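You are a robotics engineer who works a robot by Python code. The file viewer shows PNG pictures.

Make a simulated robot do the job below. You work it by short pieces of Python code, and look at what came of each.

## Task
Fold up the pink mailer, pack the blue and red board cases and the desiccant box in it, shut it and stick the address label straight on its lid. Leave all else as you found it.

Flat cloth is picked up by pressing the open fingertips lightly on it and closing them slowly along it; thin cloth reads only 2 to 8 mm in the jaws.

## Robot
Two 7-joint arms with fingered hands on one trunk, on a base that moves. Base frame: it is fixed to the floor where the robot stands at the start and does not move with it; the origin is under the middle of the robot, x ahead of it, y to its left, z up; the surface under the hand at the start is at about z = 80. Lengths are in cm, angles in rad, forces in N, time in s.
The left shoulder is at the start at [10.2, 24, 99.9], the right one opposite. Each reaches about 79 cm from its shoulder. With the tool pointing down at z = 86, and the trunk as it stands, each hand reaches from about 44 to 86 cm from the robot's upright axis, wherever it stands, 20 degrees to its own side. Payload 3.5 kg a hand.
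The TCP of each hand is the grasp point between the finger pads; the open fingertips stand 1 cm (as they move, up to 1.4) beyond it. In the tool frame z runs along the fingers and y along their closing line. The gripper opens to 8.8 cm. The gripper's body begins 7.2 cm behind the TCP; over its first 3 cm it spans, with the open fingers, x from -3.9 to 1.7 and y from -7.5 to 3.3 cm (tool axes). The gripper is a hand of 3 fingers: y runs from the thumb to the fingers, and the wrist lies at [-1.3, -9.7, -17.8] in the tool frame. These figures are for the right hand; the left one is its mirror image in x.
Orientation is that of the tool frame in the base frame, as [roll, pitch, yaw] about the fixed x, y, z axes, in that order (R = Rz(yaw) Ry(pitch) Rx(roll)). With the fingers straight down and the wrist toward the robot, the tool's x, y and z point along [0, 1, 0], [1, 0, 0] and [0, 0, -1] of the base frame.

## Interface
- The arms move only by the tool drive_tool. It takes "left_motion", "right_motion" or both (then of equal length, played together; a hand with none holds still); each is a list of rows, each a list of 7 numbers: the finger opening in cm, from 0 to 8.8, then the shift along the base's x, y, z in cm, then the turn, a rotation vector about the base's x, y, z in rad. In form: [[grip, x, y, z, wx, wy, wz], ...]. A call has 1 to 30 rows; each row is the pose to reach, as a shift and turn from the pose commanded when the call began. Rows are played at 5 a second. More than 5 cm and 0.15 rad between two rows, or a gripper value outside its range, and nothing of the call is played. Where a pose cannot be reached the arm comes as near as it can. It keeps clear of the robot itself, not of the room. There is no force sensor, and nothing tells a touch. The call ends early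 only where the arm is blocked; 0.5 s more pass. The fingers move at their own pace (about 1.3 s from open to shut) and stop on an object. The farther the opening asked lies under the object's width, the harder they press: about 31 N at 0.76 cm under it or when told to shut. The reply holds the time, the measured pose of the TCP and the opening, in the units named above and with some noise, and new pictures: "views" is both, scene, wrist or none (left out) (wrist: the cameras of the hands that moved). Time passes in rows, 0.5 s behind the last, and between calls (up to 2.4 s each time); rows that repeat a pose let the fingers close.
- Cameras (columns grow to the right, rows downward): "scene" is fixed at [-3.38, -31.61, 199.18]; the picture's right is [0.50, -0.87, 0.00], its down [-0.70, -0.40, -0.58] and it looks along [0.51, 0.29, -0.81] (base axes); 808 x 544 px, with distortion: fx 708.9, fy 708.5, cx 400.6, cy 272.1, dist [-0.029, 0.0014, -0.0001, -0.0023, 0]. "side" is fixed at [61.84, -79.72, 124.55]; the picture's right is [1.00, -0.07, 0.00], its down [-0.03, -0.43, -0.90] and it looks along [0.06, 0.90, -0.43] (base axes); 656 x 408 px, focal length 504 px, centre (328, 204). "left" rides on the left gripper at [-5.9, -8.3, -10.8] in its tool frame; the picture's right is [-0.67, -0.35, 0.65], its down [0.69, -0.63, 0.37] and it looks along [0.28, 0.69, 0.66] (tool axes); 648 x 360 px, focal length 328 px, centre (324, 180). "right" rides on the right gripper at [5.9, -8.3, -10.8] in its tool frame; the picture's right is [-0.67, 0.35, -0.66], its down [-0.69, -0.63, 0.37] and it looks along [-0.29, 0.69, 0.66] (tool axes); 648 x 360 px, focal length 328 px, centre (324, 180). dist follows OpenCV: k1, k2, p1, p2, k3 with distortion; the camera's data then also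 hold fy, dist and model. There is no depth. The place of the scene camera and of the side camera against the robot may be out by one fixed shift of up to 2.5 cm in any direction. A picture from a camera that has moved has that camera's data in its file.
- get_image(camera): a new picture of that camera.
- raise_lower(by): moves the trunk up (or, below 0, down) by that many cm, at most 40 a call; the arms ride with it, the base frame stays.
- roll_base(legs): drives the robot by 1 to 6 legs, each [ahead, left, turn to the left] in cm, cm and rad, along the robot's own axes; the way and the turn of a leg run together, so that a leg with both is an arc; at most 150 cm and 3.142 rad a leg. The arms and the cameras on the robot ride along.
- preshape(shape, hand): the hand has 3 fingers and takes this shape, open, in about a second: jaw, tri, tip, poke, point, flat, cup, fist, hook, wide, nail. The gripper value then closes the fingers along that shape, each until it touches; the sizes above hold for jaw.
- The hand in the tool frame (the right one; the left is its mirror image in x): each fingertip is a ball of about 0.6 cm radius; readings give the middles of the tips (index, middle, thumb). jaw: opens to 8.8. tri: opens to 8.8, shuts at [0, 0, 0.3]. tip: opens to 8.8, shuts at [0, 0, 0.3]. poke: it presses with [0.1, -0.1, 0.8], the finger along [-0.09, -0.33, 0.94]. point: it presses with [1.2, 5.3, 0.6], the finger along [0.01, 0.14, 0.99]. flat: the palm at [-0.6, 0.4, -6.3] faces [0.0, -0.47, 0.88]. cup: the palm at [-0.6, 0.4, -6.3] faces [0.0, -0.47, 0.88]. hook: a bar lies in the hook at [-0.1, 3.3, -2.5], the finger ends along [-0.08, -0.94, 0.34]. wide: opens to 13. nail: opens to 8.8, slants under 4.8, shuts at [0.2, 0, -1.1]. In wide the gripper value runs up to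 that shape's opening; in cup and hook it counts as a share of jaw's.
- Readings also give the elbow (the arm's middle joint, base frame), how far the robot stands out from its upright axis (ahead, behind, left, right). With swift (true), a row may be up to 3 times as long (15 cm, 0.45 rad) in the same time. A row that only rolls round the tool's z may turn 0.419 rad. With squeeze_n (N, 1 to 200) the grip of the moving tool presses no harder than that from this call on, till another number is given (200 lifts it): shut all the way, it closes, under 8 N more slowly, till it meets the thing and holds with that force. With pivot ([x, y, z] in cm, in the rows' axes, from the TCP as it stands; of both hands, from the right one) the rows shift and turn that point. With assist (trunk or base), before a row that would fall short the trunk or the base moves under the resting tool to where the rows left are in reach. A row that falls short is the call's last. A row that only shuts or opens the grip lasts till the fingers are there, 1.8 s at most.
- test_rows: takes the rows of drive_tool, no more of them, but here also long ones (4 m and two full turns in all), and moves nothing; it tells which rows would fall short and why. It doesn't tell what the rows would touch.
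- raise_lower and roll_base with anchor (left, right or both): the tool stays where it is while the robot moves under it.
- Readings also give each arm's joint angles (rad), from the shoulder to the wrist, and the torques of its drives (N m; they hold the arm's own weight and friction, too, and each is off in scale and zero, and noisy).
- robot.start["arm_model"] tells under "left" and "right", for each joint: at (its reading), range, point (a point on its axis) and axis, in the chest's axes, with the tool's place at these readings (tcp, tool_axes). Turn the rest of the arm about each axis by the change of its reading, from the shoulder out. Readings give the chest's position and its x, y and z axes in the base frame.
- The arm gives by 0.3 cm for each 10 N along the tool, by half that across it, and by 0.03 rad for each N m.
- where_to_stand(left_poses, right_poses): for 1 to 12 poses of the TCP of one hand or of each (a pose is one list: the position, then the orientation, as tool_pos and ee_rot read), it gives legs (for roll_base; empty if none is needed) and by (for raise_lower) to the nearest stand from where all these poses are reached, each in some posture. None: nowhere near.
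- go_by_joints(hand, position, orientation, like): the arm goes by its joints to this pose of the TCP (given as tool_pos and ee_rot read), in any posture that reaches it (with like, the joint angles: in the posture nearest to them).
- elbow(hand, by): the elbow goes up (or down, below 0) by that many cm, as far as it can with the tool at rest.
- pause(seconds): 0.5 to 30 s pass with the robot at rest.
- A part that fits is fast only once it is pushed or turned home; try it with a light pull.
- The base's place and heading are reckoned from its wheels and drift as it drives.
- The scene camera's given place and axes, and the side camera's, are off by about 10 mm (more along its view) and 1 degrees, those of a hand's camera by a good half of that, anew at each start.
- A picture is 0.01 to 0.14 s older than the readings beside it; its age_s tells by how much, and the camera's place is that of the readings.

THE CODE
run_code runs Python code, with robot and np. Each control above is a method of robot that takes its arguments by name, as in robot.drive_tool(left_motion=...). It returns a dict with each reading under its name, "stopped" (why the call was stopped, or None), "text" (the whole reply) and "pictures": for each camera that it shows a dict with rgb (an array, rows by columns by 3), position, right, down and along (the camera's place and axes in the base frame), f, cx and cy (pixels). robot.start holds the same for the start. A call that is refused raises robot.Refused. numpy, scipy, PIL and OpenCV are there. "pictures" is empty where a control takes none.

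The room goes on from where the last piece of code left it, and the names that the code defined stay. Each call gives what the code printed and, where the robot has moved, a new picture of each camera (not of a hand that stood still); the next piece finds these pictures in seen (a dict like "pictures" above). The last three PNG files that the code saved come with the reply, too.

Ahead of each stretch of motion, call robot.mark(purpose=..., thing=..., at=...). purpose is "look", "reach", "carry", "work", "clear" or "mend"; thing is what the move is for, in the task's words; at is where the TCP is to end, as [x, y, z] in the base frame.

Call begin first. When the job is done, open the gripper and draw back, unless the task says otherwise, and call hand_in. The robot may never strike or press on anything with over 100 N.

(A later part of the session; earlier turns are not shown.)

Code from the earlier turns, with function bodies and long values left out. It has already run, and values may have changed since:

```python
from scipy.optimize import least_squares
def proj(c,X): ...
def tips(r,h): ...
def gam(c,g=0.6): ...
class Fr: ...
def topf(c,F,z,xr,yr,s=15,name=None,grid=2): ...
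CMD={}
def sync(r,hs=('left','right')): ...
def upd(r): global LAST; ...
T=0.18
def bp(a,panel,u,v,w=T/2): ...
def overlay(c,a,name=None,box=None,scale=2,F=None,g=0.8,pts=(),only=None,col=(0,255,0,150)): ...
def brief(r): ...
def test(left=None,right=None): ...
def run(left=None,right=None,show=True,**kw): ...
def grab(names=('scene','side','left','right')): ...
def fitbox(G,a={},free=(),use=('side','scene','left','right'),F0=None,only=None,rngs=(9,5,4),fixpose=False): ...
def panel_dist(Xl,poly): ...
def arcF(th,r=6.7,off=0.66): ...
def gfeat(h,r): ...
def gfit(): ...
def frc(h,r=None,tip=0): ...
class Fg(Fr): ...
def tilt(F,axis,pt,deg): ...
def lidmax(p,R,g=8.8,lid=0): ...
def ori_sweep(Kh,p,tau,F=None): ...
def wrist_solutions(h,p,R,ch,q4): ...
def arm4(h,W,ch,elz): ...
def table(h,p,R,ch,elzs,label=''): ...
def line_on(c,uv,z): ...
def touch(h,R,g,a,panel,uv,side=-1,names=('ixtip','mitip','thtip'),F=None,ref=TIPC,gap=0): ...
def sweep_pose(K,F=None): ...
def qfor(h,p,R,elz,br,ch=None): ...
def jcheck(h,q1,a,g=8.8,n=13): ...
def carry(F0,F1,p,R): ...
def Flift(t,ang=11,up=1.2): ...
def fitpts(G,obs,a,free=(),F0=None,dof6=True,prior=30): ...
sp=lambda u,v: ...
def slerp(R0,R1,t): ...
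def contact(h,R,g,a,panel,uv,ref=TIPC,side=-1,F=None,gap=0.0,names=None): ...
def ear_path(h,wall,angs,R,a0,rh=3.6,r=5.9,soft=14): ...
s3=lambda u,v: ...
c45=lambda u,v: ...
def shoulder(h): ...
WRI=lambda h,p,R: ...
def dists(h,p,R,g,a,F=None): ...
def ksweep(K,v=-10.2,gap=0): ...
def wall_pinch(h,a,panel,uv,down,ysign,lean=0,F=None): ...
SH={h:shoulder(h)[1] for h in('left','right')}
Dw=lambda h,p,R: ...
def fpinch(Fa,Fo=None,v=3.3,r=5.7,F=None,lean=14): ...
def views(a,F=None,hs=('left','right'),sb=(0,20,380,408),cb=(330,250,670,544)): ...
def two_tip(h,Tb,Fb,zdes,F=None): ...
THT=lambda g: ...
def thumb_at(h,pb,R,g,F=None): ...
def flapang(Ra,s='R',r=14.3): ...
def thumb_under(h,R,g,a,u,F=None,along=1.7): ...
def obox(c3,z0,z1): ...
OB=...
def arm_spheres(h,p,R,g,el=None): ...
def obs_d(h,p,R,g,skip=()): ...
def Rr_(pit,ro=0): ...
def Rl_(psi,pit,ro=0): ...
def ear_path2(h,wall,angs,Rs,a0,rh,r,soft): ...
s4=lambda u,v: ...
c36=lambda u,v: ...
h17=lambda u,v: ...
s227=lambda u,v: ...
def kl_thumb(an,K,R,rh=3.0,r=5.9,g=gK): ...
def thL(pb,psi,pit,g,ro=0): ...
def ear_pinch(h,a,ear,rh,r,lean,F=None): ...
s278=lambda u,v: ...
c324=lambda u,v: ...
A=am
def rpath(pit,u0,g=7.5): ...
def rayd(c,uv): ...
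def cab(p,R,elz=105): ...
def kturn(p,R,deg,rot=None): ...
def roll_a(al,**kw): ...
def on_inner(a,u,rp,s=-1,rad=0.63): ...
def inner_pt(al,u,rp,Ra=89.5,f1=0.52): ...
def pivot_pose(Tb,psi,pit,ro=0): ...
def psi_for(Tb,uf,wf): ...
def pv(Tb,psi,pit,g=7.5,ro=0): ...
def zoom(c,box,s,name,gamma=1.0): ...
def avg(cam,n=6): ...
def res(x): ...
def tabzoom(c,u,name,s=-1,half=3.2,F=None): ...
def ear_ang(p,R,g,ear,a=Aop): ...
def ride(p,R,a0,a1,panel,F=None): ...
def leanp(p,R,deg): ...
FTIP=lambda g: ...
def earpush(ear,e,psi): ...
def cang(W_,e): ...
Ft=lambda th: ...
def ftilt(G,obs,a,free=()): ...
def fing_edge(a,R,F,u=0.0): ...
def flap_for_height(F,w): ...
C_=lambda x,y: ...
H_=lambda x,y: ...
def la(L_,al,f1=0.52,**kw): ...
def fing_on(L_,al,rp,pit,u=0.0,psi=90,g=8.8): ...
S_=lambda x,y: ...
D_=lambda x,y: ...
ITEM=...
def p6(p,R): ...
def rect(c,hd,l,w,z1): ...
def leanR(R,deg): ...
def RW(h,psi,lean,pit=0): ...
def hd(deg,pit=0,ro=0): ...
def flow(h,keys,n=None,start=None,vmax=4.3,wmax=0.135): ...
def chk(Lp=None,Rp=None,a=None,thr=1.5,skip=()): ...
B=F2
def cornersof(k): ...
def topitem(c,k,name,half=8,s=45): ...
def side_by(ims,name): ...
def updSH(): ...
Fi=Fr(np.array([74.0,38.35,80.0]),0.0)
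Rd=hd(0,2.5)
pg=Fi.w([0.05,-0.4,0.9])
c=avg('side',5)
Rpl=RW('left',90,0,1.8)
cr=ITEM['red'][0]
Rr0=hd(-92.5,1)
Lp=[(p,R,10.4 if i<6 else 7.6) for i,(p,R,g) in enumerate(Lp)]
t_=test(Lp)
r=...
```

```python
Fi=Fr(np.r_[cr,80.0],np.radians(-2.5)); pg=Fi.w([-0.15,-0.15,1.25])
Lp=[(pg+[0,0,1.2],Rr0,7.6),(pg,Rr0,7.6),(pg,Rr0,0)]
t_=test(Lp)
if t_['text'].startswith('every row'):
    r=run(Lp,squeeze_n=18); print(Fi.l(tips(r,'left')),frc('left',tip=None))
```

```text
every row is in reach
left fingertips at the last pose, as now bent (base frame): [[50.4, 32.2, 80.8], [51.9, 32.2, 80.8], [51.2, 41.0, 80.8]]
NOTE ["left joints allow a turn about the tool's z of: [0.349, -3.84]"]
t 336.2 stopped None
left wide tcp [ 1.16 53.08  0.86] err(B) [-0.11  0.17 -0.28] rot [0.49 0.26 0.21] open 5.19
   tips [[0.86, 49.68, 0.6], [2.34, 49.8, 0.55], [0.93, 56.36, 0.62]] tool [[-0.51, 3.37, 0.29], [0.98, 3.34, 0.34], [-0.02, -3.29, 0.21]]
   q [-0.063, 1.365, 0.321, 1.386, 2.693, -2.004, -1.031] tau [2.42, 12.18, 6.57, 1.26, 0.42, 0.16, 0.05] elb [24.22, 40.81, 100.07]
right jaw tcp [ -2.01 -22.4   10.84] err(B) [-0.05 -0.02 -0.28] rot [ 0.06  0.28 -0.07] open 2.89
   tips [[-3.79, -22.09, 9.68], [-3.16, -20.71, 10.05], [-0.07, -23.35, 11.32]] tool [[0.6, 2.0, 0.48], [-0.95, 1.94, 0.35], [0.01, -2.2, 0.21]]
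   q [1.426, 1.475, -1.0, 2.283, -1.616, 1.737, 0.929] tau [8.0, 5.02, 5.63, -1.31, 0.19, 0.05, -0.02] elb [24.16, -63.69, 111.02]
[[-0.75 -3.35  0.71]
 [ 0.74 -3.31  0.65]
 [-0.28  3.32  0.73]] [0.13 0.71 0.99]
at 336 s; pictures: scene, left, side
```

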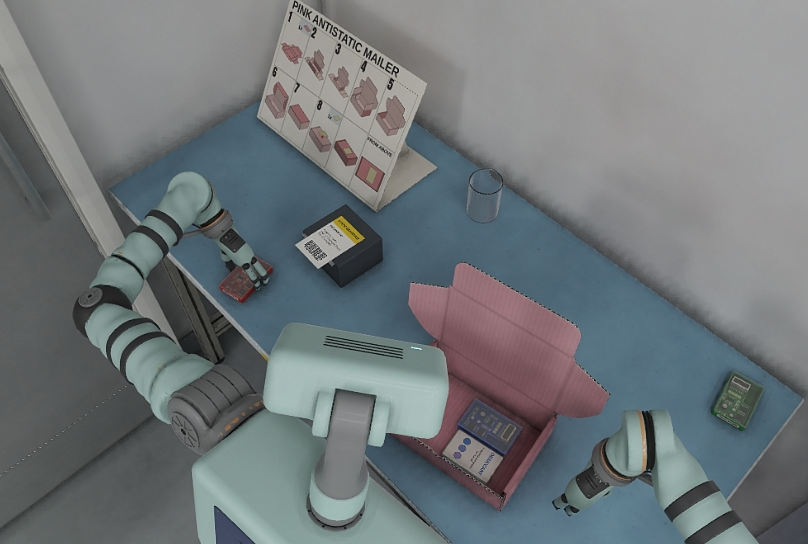

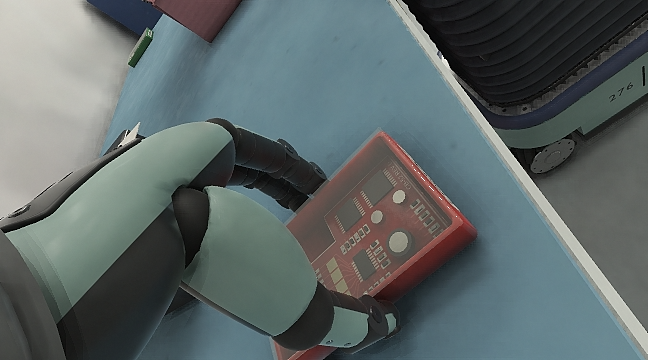

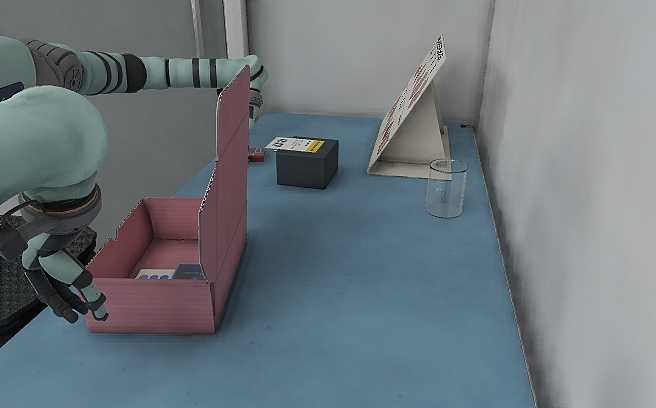

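```python
Rpl=RW('left',90,0,1)
Lp=flow('left',[([50.8,36,86],Rr0,0),([49.8,31,91],hd(-93,1),0),([48.3,14,92.8],hd(-94.5,1),0),(B.w([1.0,10,12.3]),Rpl,0),(B.w([0.7,6.4,9.3]),Rpl,0),(B.w([0.6,6.4,4]),Rpl,0)])
Lp+=[(B.w([0.6,6.4,2.2]),Rpl,0),(B.w([0.6,6.4,1.35]),Rpl,0)]
chk([(p,R,5.9) for p,R,g in Lp],skip=('red',),thr=1.5); t_=test(Lp)
if t_['text'].startswith('every row'):
    robot.mark(purpose='carry',thing='red board case',at=list(Lp[-1][0]))
    r=run(Lp); print(frc('left',tip=None))
```

```text
0 L [ 1.1 52.7  3.8] Dw48 [] 
1 L [ 0.8 51.6  7.6] Dw46 [] 
2 L [ 0.5 48.2 10.6] Dw44 [] 
3 L [ 0.4 44.5 11.5] Dw41 [] 
4 L [ 0.5 40.4 12.1] Dw38 [] 
5 L [ 0.6 36.  12.5] Dw35 [] 
6 L [ 0.7 31.6 12.7] Dw33 [] 
7 L [ 0.8 27.3 12.7] Dw31 [] 
8 L [ 0.9 22.9 12.7] Dw30 [] 
9 L [ 1.  18.5 12.6] Dw29 [] 
10 L [ 1.1 14.3 12.5] Dw29 [] 
11 L [ 1.  10.4 12.3] Dw29 [] 
12 L [ 0.8  6.7 10.1] Dw29 [] 
13 L [0.6 6.4 6.4] Dw29 ['KL:thtip 1.43', 'L1:th1 1.03', 'L2:th1 1.03'] 
14 L [0.6 6.4 4. ] Dw30 ['KL:thtip 1.39', 'L1:th1 1.27', 'L2:th1 1.02'] 
15 L [0.6 6.4 2.2] Dw30 ['table:thtip 1.31', 'base:thtip 1.13', 'KL:th0 1.38', 'L1:th2 1.39', 'L2:th1 1.02'] 
16 L [0.6 6.4 1.3] Dw30 ['table:thtip 0.46', 'base:thtip 0.28', 'KL:th1 1.38', 'L1:th2 1.41', 'L2:th1 1.02'] 
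every row is in reach
left fingertips at the last pose, as now bent (base frame): [[44.8, -12.9, 81.0], [46.2, -13.0, 81.0], [46.0, -6.3, 81.1]]
NOTE ["left joints allow a turn about the tool's z of: [4.538, -1.396]"]
t 341.0 stopped None
left wide tcp [0.57 6.48 1.21] err(B) [-0.03  0.08 -0.14] rot [0.62 0.   0.35] open 4.97
   tips [[0.13, 3.08, 0.93], [1.57, 3.15, 0.89], [0.35, 9.62, 0.92]] tool [[-0.46, 3.4, 0.3], [0.98, 3.34, 0.34], [-0.2, -3.14, 0.27]]
   q [0.89, 0.925, -0.719, 2.276, 1.721, -1.435, 0.208] tau [9.14, 5.5, 5.27, 2.0, 0.07, 0.1, 0.02] elb [42.22, 27.51, 92.35]
right jaw tcp [ -1.92 -22.45  10.94] err(B) [ 0.05 -0.07 -0.18] rot [ 0.06  0.28 -0.07] open 2.89
   tips [[-3.69, -22.14, 9.78], [-3.06, -20.77, 10.15], [0.02, -23.4, 11.42]] tool [[0.6, 2.0, 0.48], [-0.95, 1.94, 0.35], [0.01, -2.2, 0.21]]
   q [1.426, 1.477, -0.998, 2.286, -1.614, 1.737, 0.93] tau [8.03, 5.17, 5.75, -1.45, 0.19, -0.01, 0.01] elb [24.16, -63.69, 111.02]
[-0.28 -1.8  -0.42]
at 341 s; pictures: scene, left, side
```

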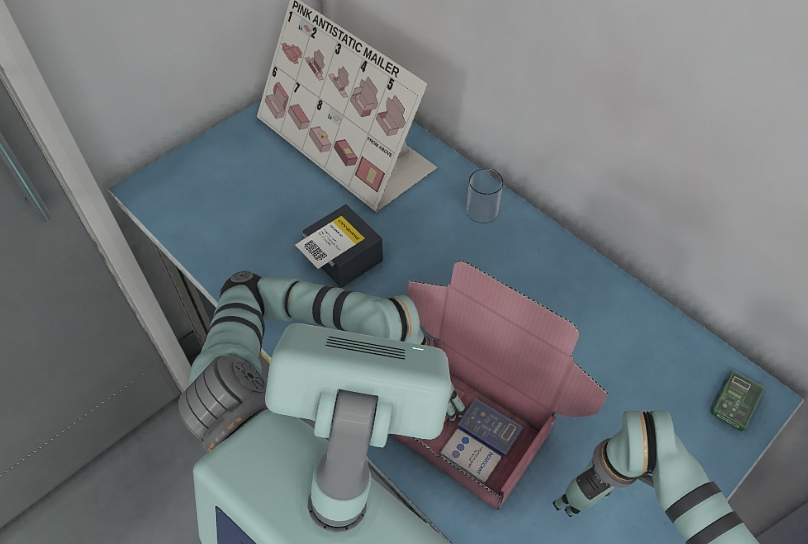

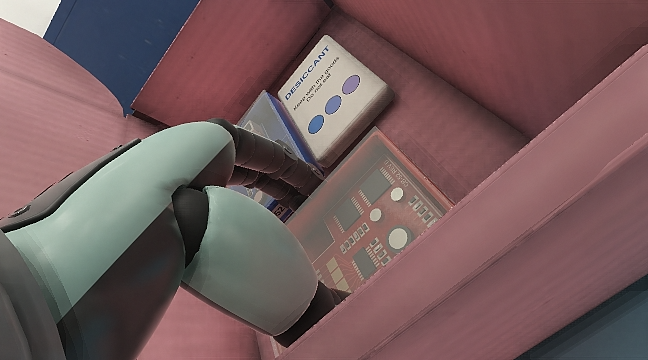

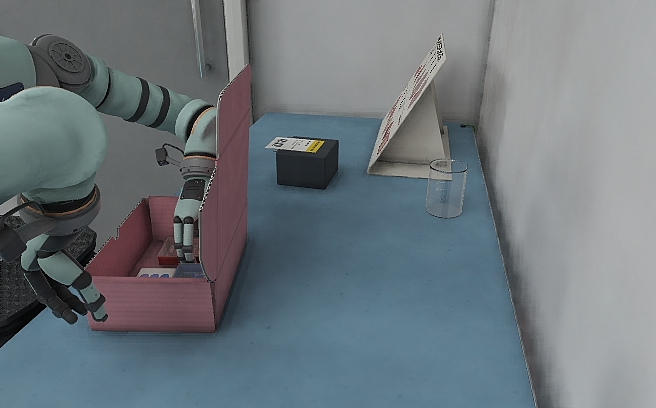

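```python
robot.mark(purpose='clear',thing='red board case',at=list(B.w([0.6,6.3,13])))
r=run([(CMD['left'][0],CMD['left'][1],6.7)],show=False,squeeze_n=200); print(r['left_opening'],B.l(tips(r,'left')))
r=run([(B.w([0.6,6.35,2.5]),Rpl,6.7),(B.w([0.6,6.2,4.5]),Rpl,6.7)],show=False)
r=upd(robot.raise_lower(by=9)); print(r['stopped']); sync(r); brief(r); updSH(); print(SH)
G=grab(); G['scene']=avg('scene',6); G['side']=avg('side',6)
F2,a2=fitbox(G,A,free=('K','lid','WL','WR'),only=('F','K','lid','WL','WR','flap','L','R'),use=('side','scene'))
overlay(G['side'],a2,'s.png',box=(60,50,270,350),scale=3.6,F=F2); overlay(G['scene'],a2,'c.png',box=(380,250,630,520),scale=4,F=F2)
```

```text
NOTE ["left joints allow a turn about the tool's z of: [4.538, -1.396]"]
6.35 [[0.11 2.89 0.85]
 [1.48 2.71 1.  ]
 [0.54 9.8  0.97]]
NOTE ["left joints allow a turn about the tool's z of: [4.538, -0.698]"]
None
t 345.2 stopped None
left wide tcp [ 0.74  6.39 13.21] err(B) [0. 0. 0.] rot [0. 0. 0.] open 6.52
   tips [[0.21, 2.42, 12.99], [1.78, 2.4, 13.02], [0.7, 10.52, 12.99]] tool [[-0.55, 3.96, 0.28], [1.02, 3.99, 0.25], [-0.02, -4.13, 0.17]]
   q [1.087, 1.033, -0.99, 2.161, 1.82, -1.164, 0.075] tau [10.83, 5.03, 6.56, 1.57, 0.16, 0.27, 0.04] elb [41.73, 28.22, 109.83]
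right jaw tcp [ -1.85 -22.47  19.86] err(B) [0. 0. 0.] rot [0. 0. 0.] open 2.89
   tips [[-3.63, -22.18, 18.71], [-3.01, -20.8, 19.06], [0.09, -23.41, 20.34]] tool [[0.6, 2.0, 0.48], [-0.95, 1.94, 0.35], [0.01, -2.2, 0.21]]
   q [1.269, 1.33, -0.962, 2.138, -1.731, 1.85, 0.838] tau [9.73, 5.81, 6.17, -0.88, 0.27, 0.04, 0.04] elb [23.08, -62.45, 118.4]
{'left': array([ 17.47,  11.42, 116.47]), 'right': array([  9.79, -35.31, 116.68])}
n 36 rms 0.45 shift [-2.51  4.12 -3.02] {'K': 68.8, 'lid': 13.7, 'WL': 6.0, 'WR': 1.4}
at 345 s; pictures: scene, right, left, side, s.png, c.png
```

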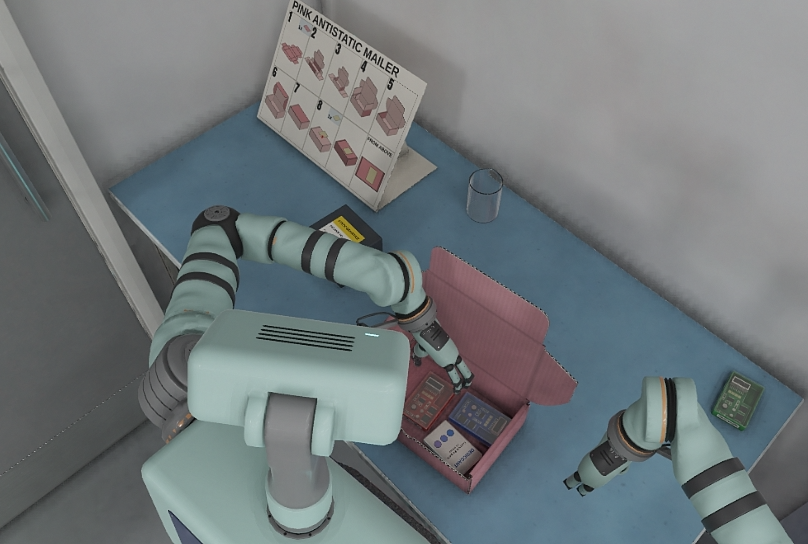

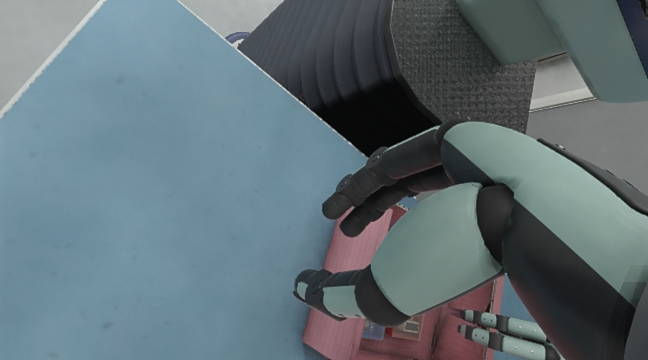

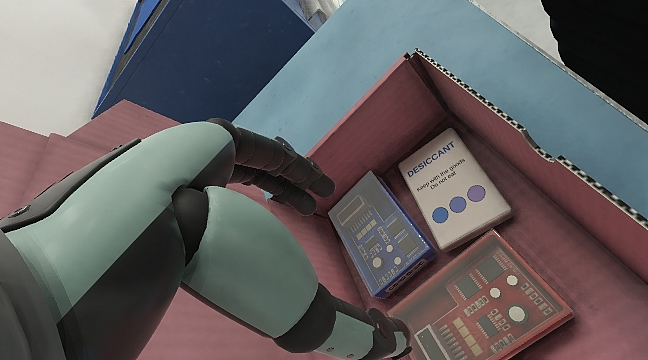

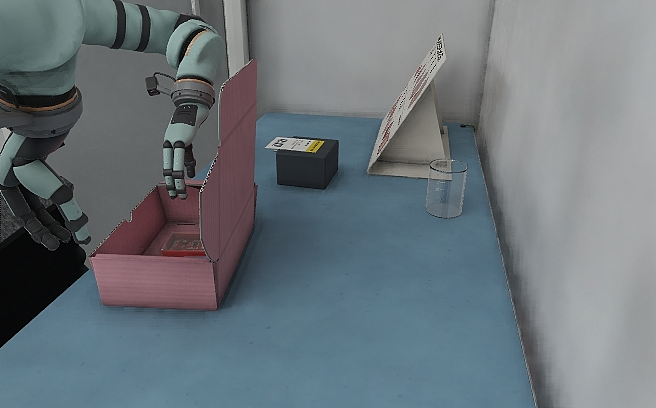

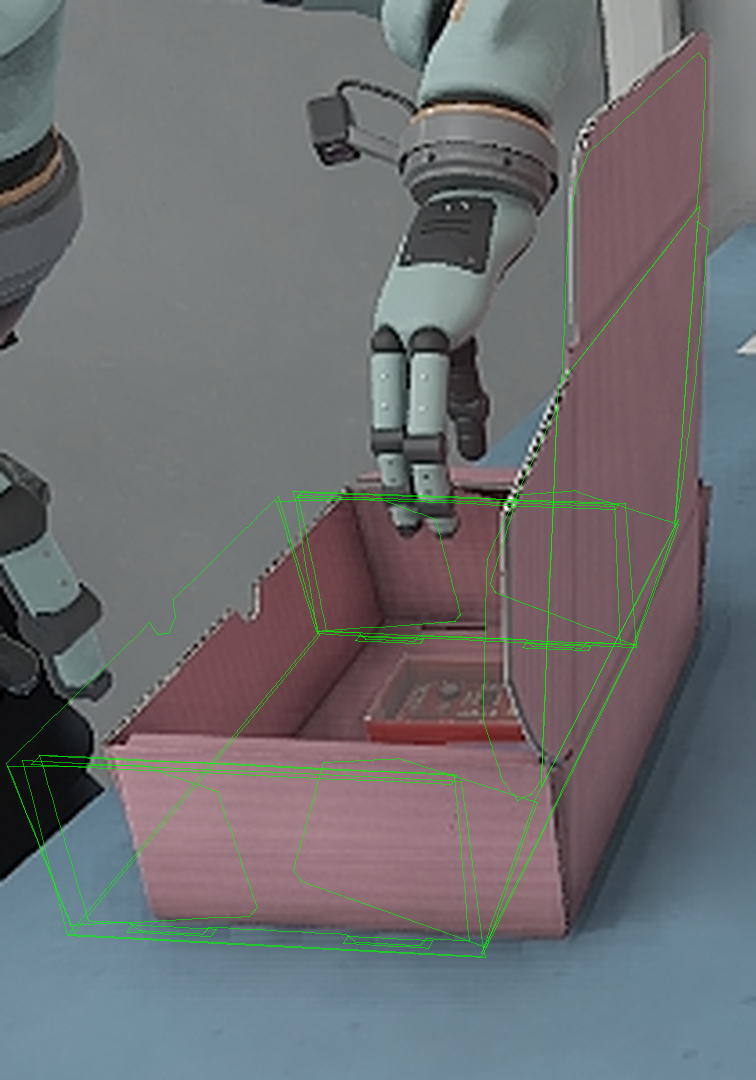

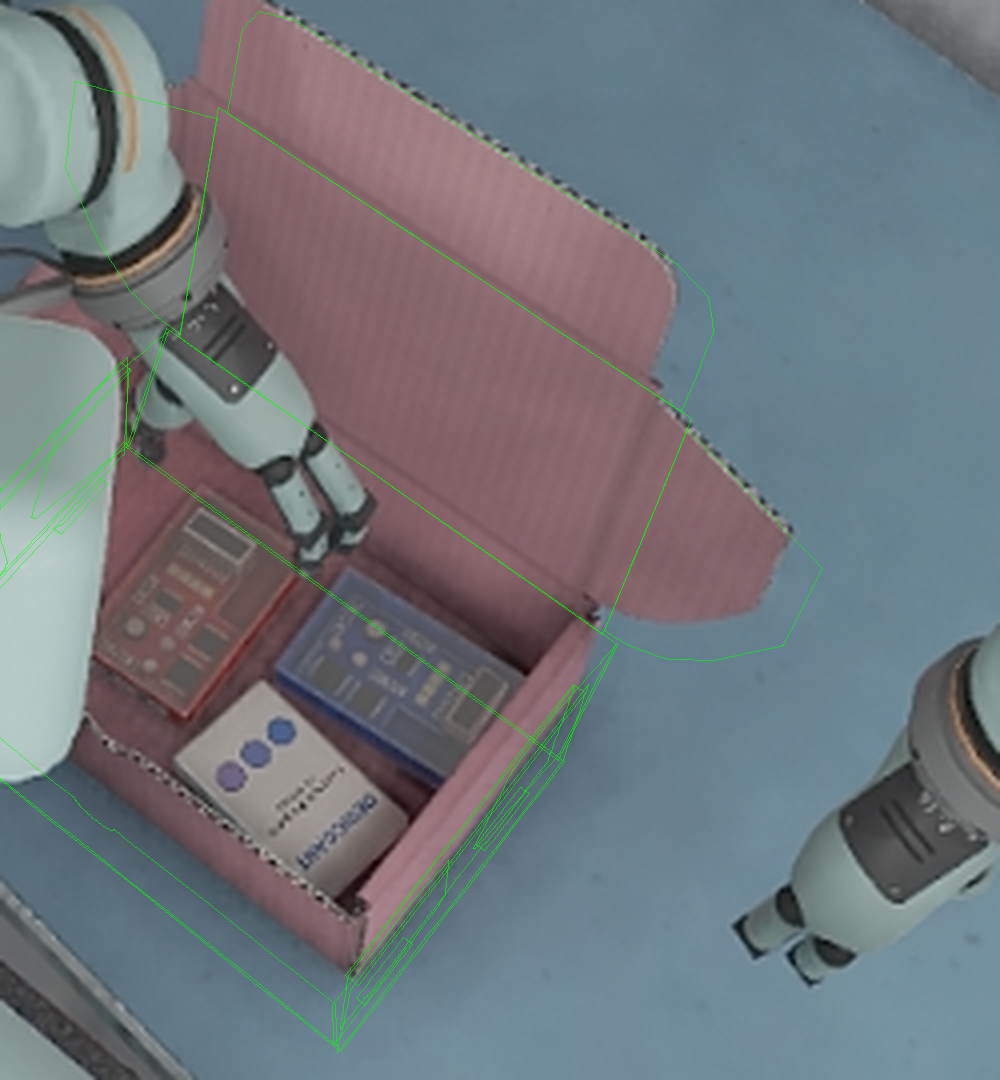

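```python
G['side']=avg('side',12); G['left']=avg('left',4); G['right']=avg('right',4); G['scene']=avg('scene',10)
zoom(G['side'],(80,160,270,320),7,'t1.png',0.6)
zoom(G['scene'],(360,230,600,510),4,'t2.png',0.7)
side_by([zoom(G['left'],(280,0,648,360),3,'x.png',0.6),zoom(G['right'],(280,170,540,360),3,'x.png',0.7)],'t3.png')
```

```text
at 345 s; pictures: t2.png, x.png, t3.png
```

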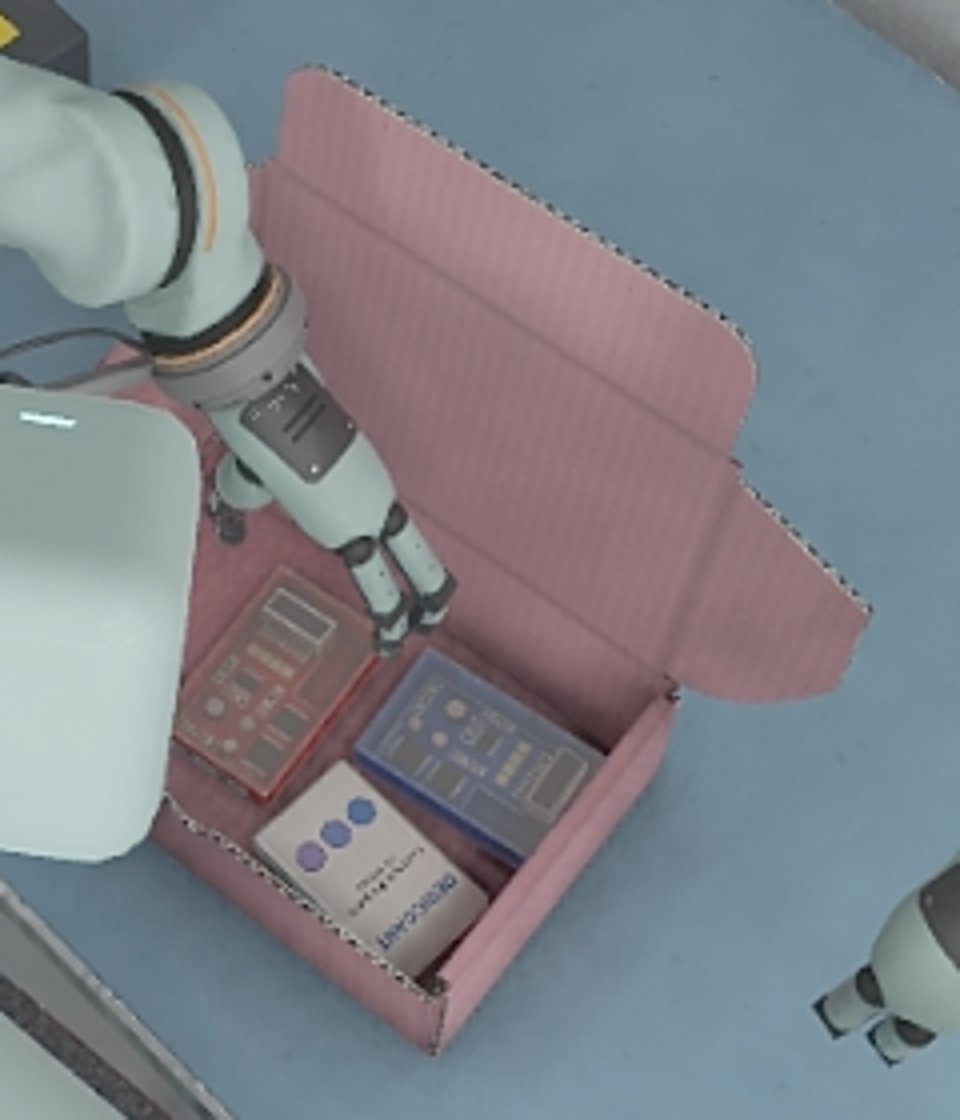

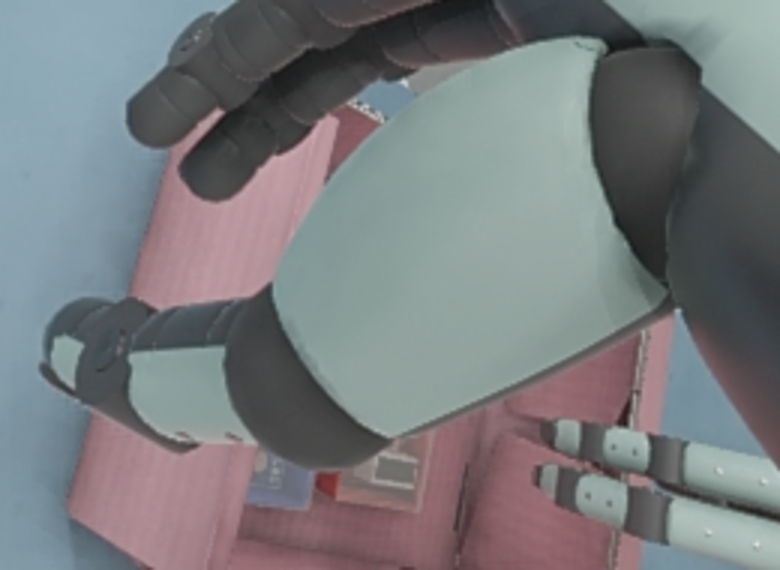

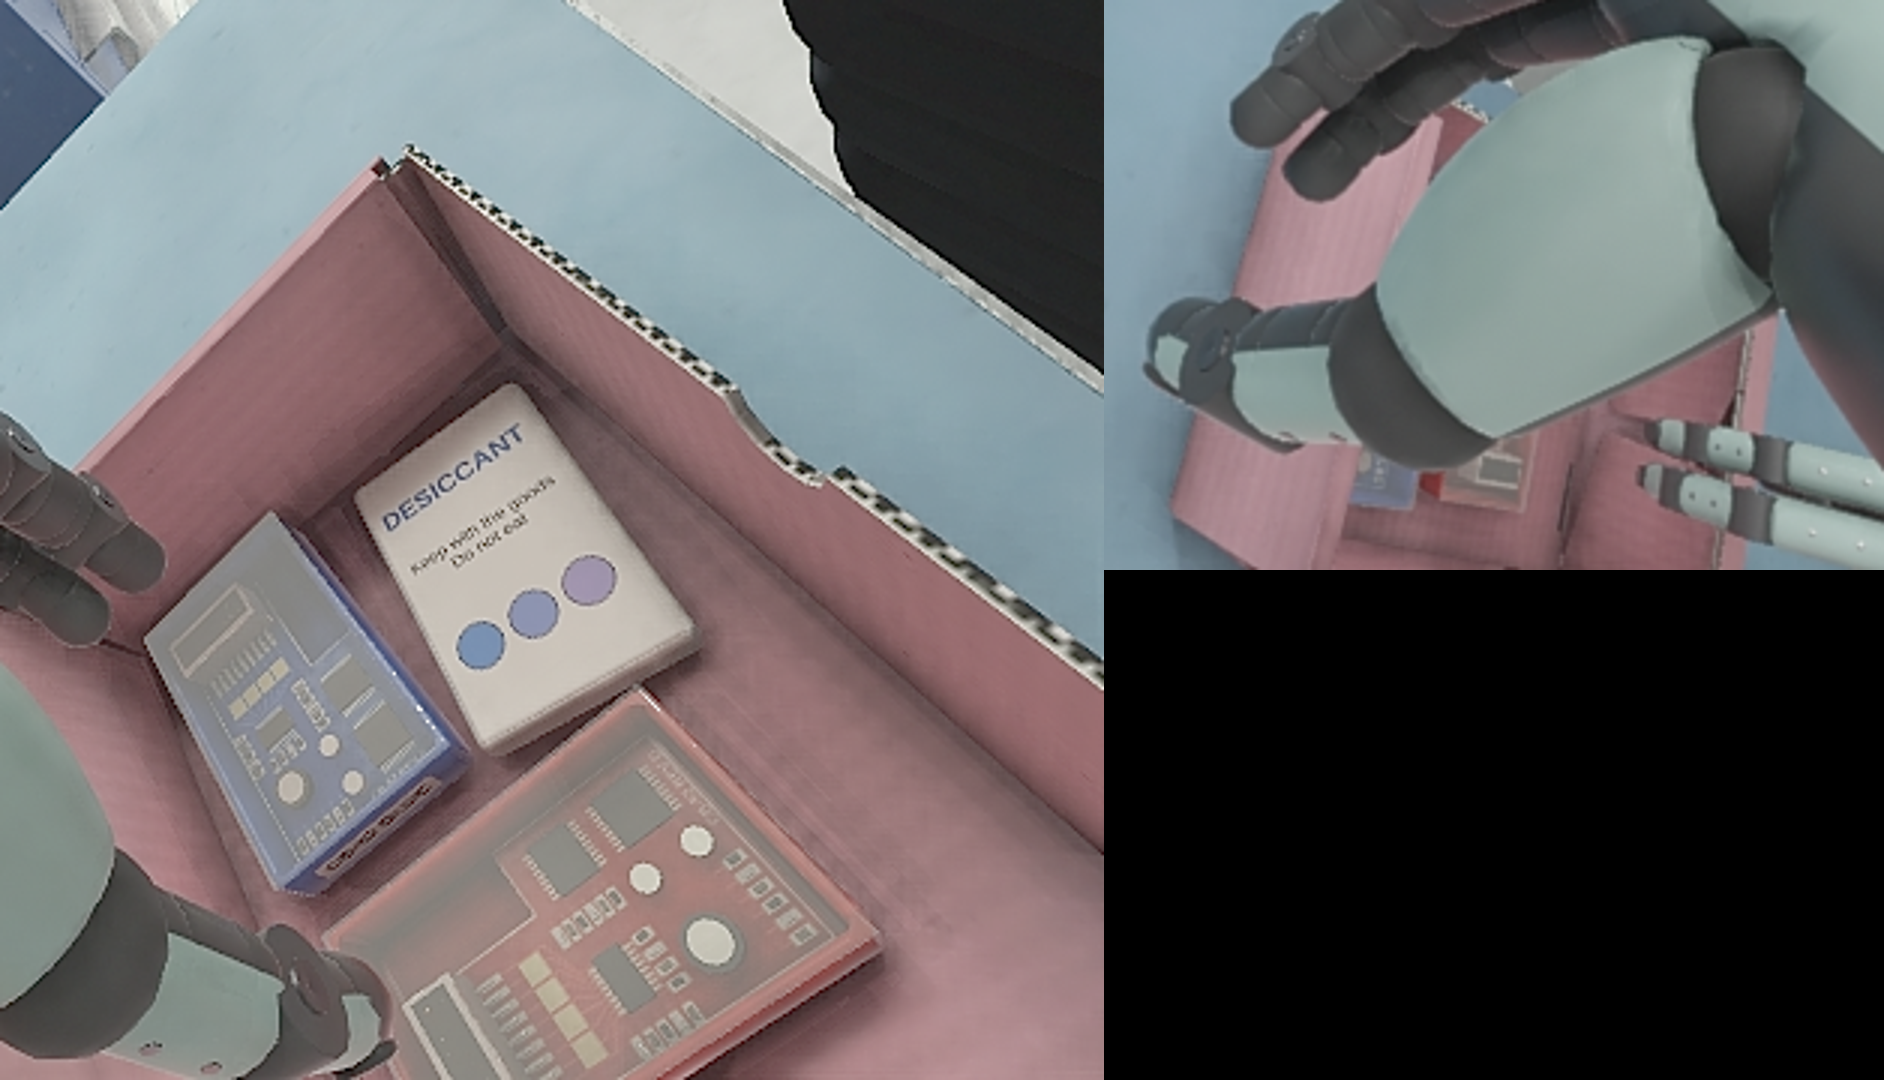

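View /workdir/runs/start0/t1.png

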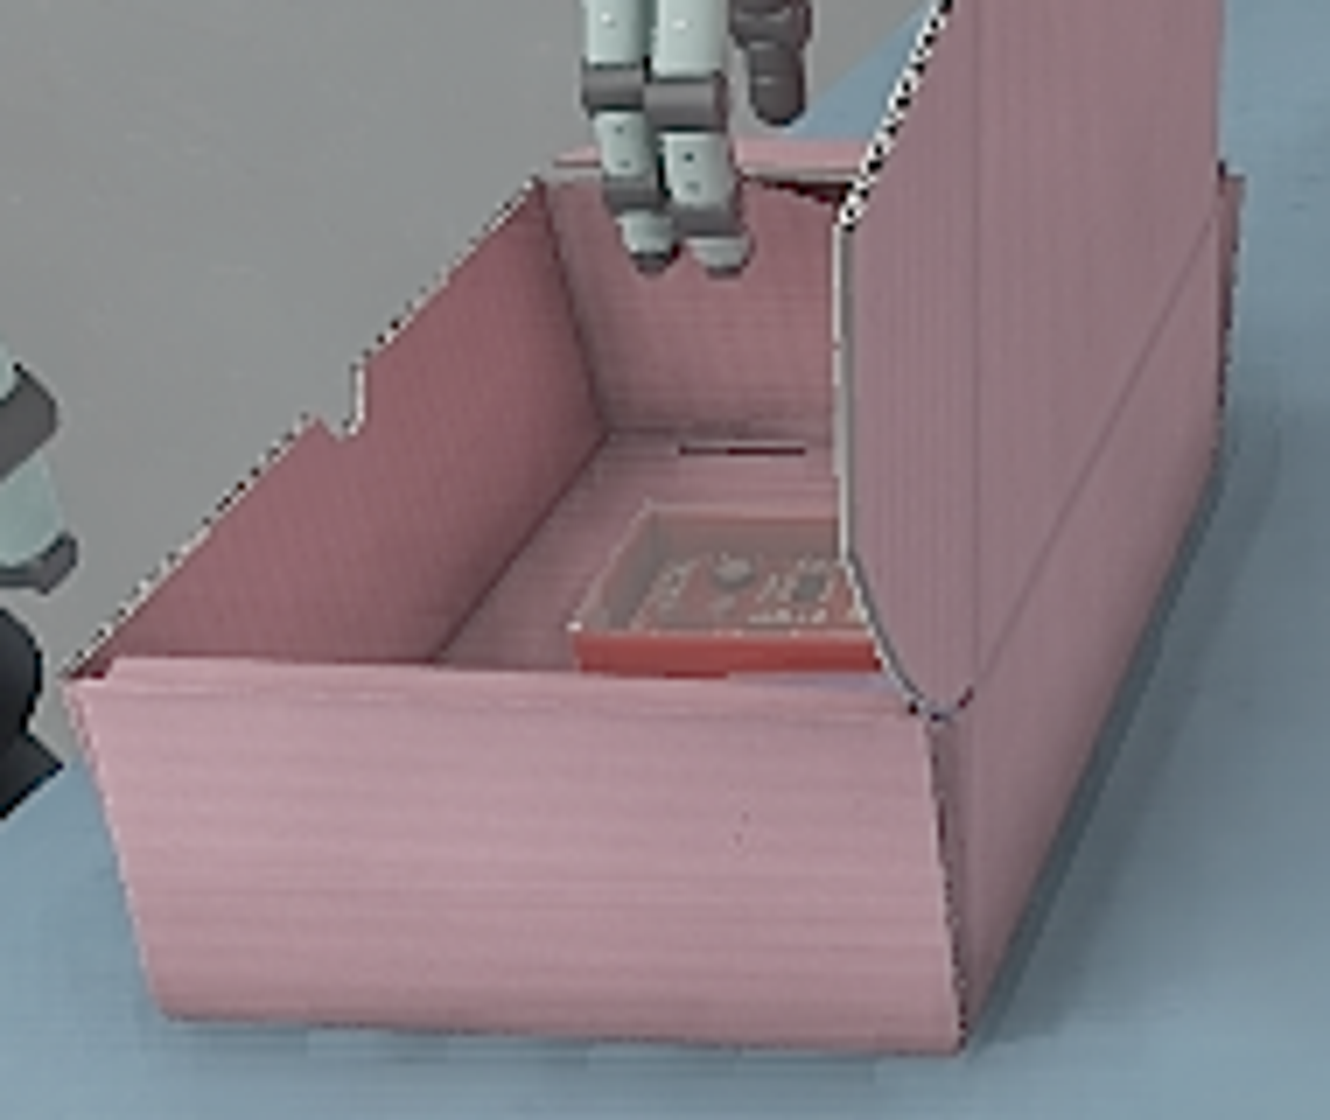

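```python
Sd=lambda x,y:np.array([80+x/7,160+y/7]); Sc=lambda x,y:np.array([360+x/4,230+y/4]); Lf=lambda x,y:np.array([280+x/3,y/3])
obs=[('side','base',(-8.05,-12.45),Sd(163,1010)),('side','base',(8.05,-12.45),Sd(962,1044)),('side','F',(-15.7,-12.05),Sd(66,675)),('side','F',(-15.7,12.05),Sd(540,178)),
 ('side','F',(-14.65,0),Sd(345,437)),('side','base',(-4.25,11.72),Sd(742,451)),('side','WR',(28.35,-18.05),Sd(843,225)),
 ('scene','base',(-8.2,-12.45),Sc(437,1048)),('scene','F',(-15.7,-12.05),Sc(437,993)),('scene','WR',(28.35,-18.05),Sc(870,610)),('scene','lid',(31.4,-11.3),Sc(738,463)),('scene','lid',(31.4,11.3),Sc(272,158)),
 ('left','F',(-15.7,-12.05),Lf(405,152)),('left','F',(-15.7,-1.05),Lf(730,392)),('left','F',(-15.7,1.05),Lf(832,475))]
F3,a3=fitpts(G,obs,A,free=('F','K','lid','WR'),dof6=False)
print(F3.o,np.degrees(np.arctan2(F3.R[1,0],F3.R[0,0])))
F3=Fr(F3.o,np.arctan2(F3.R[1,0],F3.R[0,0]))
a3.update({'L':72,'L1':55,'L2':55,'FL':75,'KL':75})
overlay(G['side'],a3,'s.png',box=(80,160,270,320),scale=6,F=F3,g=0.6); overlay(G['scene'],a3,'c.png',box=(360,230,600,510),scale=4,F=F3)
overlay(G['right'],a3,'h.png',box=(380,240,540,360),scale=7,F=F3)
```

```text
pose [-0.04  5.25  0.   -0.   -0.   -2.46] {'F': 85.4, 'K': 85.7, 'lid': -1.6, 'WR': 3.8} res [1.  1.2 2.2 0.5 1.4 0.6 2.7 3.4 1.2 1.1 0.9 1.3 0.3 0.5 0.6]
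[ 44.98 -10.81  80.11] -8.311768493981749
at 345 s; pictures: s.png, c.png, h.png
```

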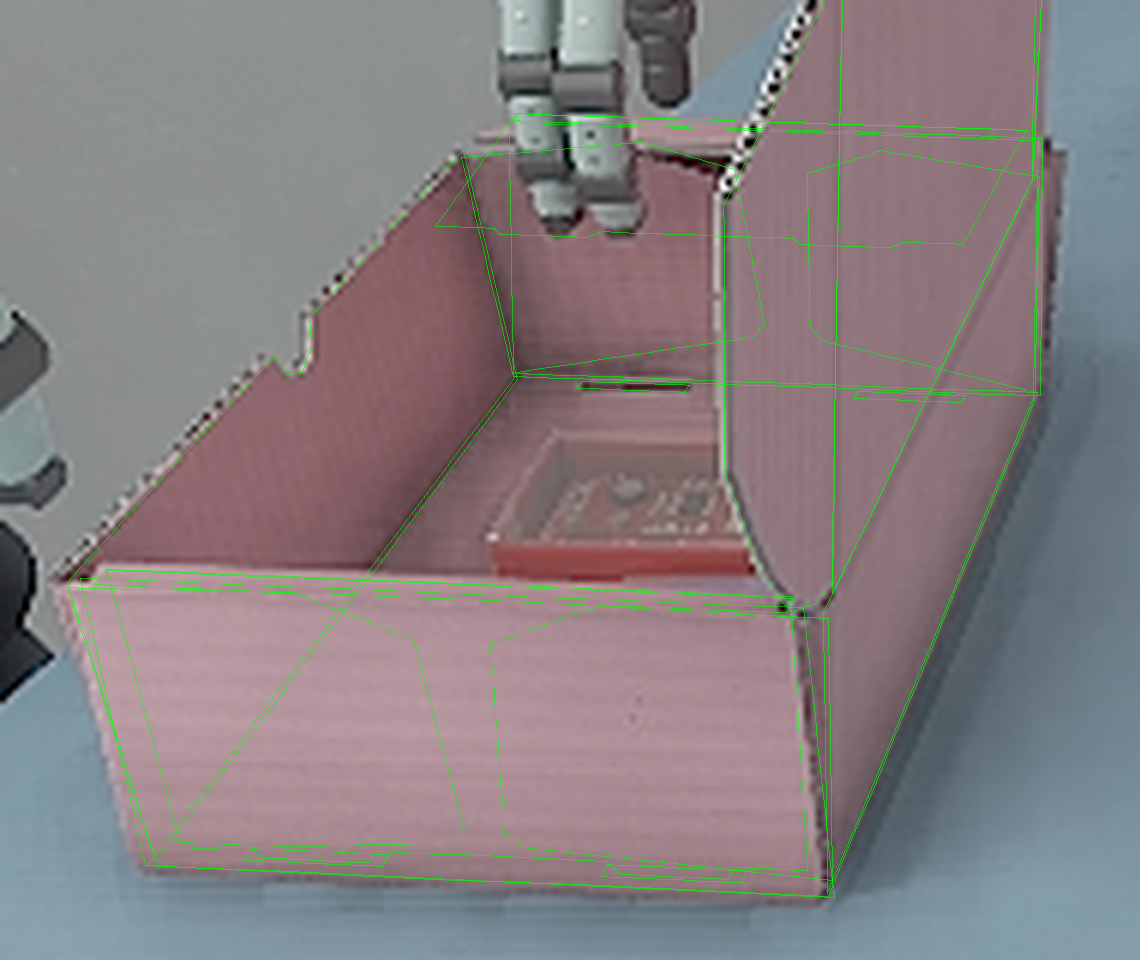

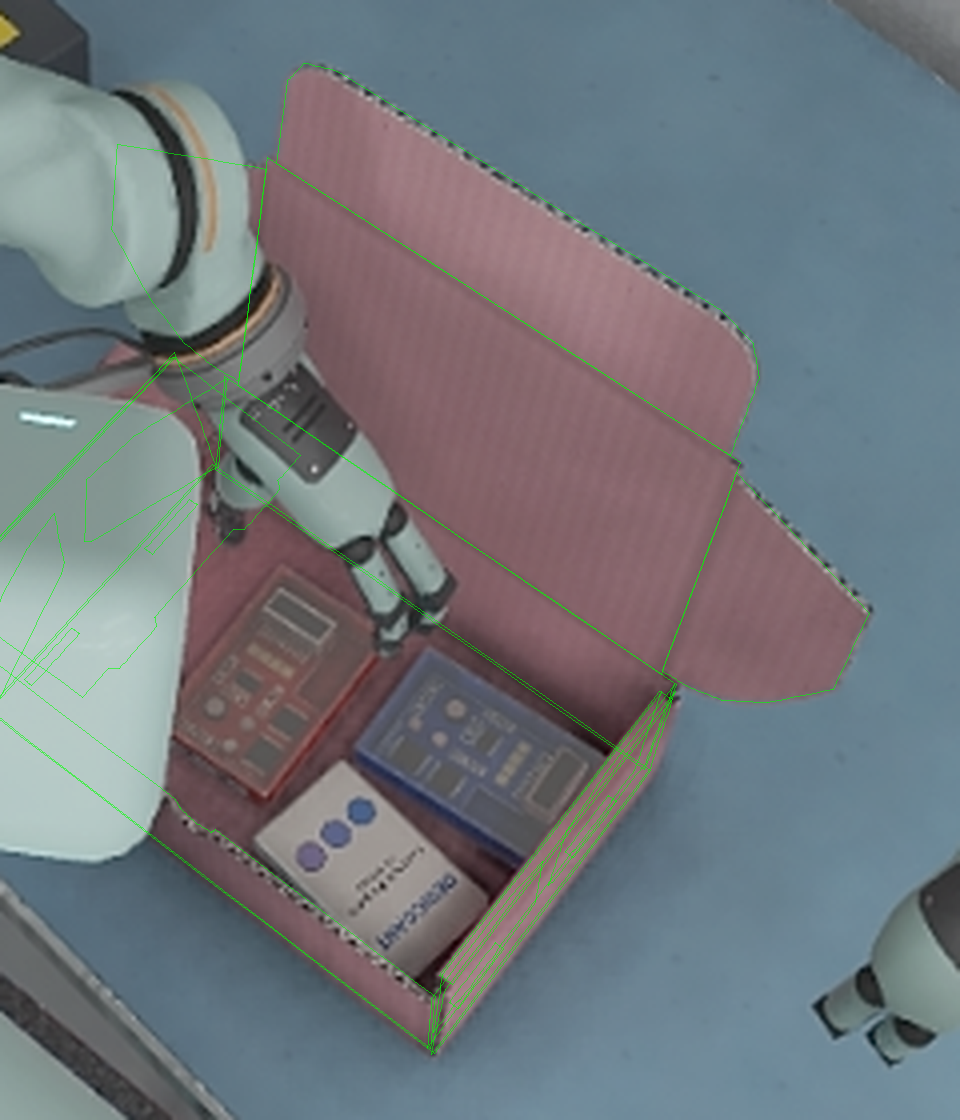

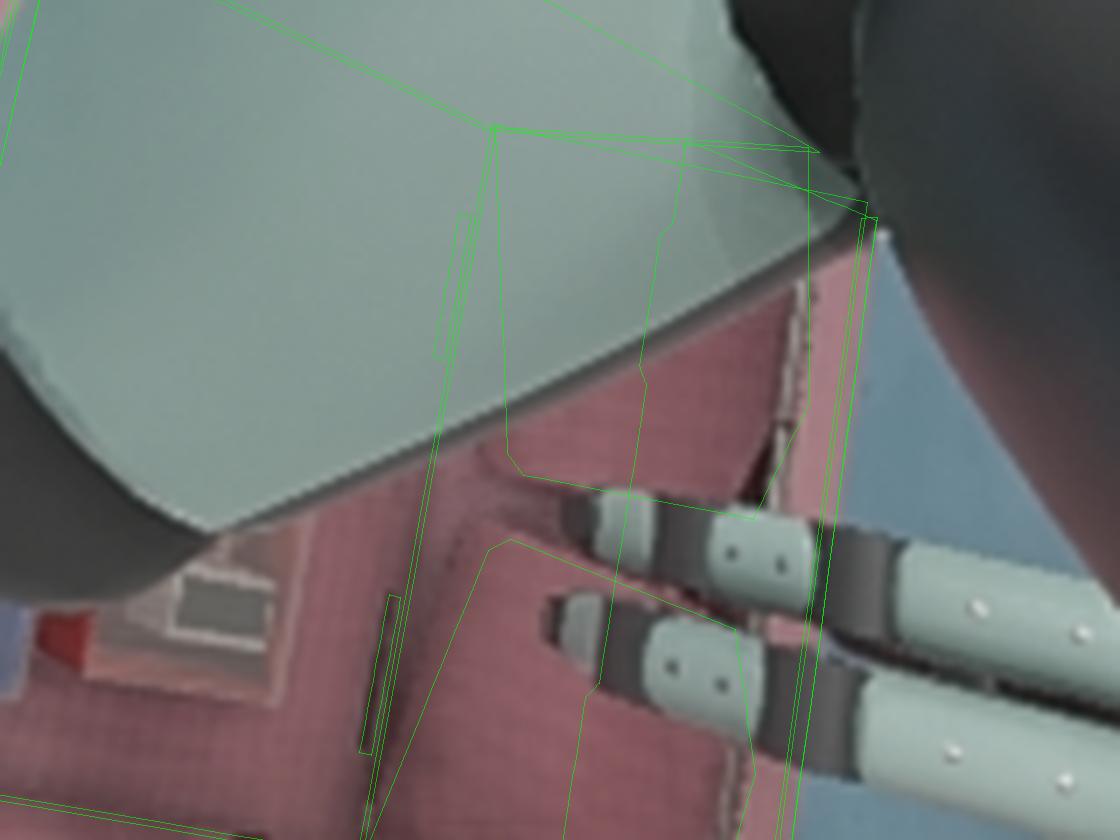

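```python
B=F3; A.update({k:float(a3[k]) for k in('F','K','lid','WR')})
def linedist(c,P0,P1,px):
    a,b=proj(c,P0),proj(c,P1); d=(b-a)/np.linalg.norm(b-a); return (px-a)@np.array([-d[1],d[0]])
Ss=lambda x,y:np.array([80+x/6,160+y/6]); Rr=lambda x,y:np.array([380+x/7,240+y/7])
def resL(x):
    a={**A,'L':x[0],'L1':x[1]*0.5,'L2':x[1]*0.5}; W=lambda k,u,v,w=T/2:B.w(bp(a,k,u,v,w)); o=[]
    o+=list((proj(G['side'],W('L2',-7.45,28.2))-Ss(477,138))/0.8)
    o+=list((proj(G['side'],W('L',8.05,20.15,0))-Ss(1067,153))/0.8)
    o+=list((proj(G['scene'],W('L',8.05,20.15,0))-Sc(116,340))/1.5)
    o+=[linedist(G['side'],W('L1',-7,20.6,0),W('L1',7,20.6,0),Ss(650,119))/0.7]
    o+=[linedist(G['right'],W('L2',-7,28.45),W('L2',7,28.45),Rr(*p))/2 for p in((800,300),(735,820))]
    o+=[linedist(G['right'],W('L1',-7,20.6,0),W('L1',7,20.6,0),Rr(*p))/2 for p in((880,232),(797,800))]
    return np.array(o)
s=least_squares(resL,[58,110],loss='soft_l1'); print(s.x,s.fun.round(1))
A.update({'L':s.x[0],'L1':s.x[1]/2,'L2':s.x[1]/2,'FL':80,'KL':80})
overlay(G['side'],A,'s.png',box=(80,160,270,320),scale=6,g=0.6); overlay(G['scene'],A,'c.png',box=(360,230,600,510),scale=4)
overlay(G['right'],A,'h.png',box=(380,240,540,360),scale=7)
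brief(LAST); print([bp(A,'L2',0,v) for v in(20.75,28.2)])
```

```text
[ 47.05 114.43] [-0.2  0.5 -1.1 -0.2  1.  -0.1 -1.4  0.8  0.1 -0.8 -0.4]
t 345.2 stopped None
left wide tcp [ 0.73  1.17 13.21] err(B) [0. 0. 0.] rot [0. 0. 0.] open 6.52
   tips [[0.37, -2.82, 12.99], [1.94, -2.77, 13.02], [0.51, 5.29, 12.99]] tool [[-0.55, 3.96, 0.28], [1.02, 3.99, 0.25], [-0.02, -4.13, 0.17]]
   q [1.087, 1.033, -0.99, 2.161, 1.82, -1.164, 0.075] tau [10.83, 5.03, 6.56, 1.57, 0.16, 0.27, 0.04] elb [41.73, 28.22, 109.83]
right jaw tcp [ -0.62 -27.78  19.86] err(B) [0. 0. 0.] rot [0. 0. 0.] open 2.89
   tips [[-2.41, -27.56, 18.71], [-1.85, -26.15, 19.06], [1.36, -28.63, 20.34]] tool [[0.6, 2.0, 0.48], [-0.95, 1.94, 0.35], [0.01, -2.2, 0.21]]
   q [1.269, 1.33, -0.962, 2.138, -1.731, 1.85, 0.838] tau [9.73, 5.81, 6.17, -0.88, 0.27, 0.04, 0.04] elb [23.08, -62.45, 118.4]
[array([ 0.  , 17.5 ,  6.42]), array([ 0.  , 10.44,  8.78])]
at 345 s; pictures: s.png, c.png, h.png
```

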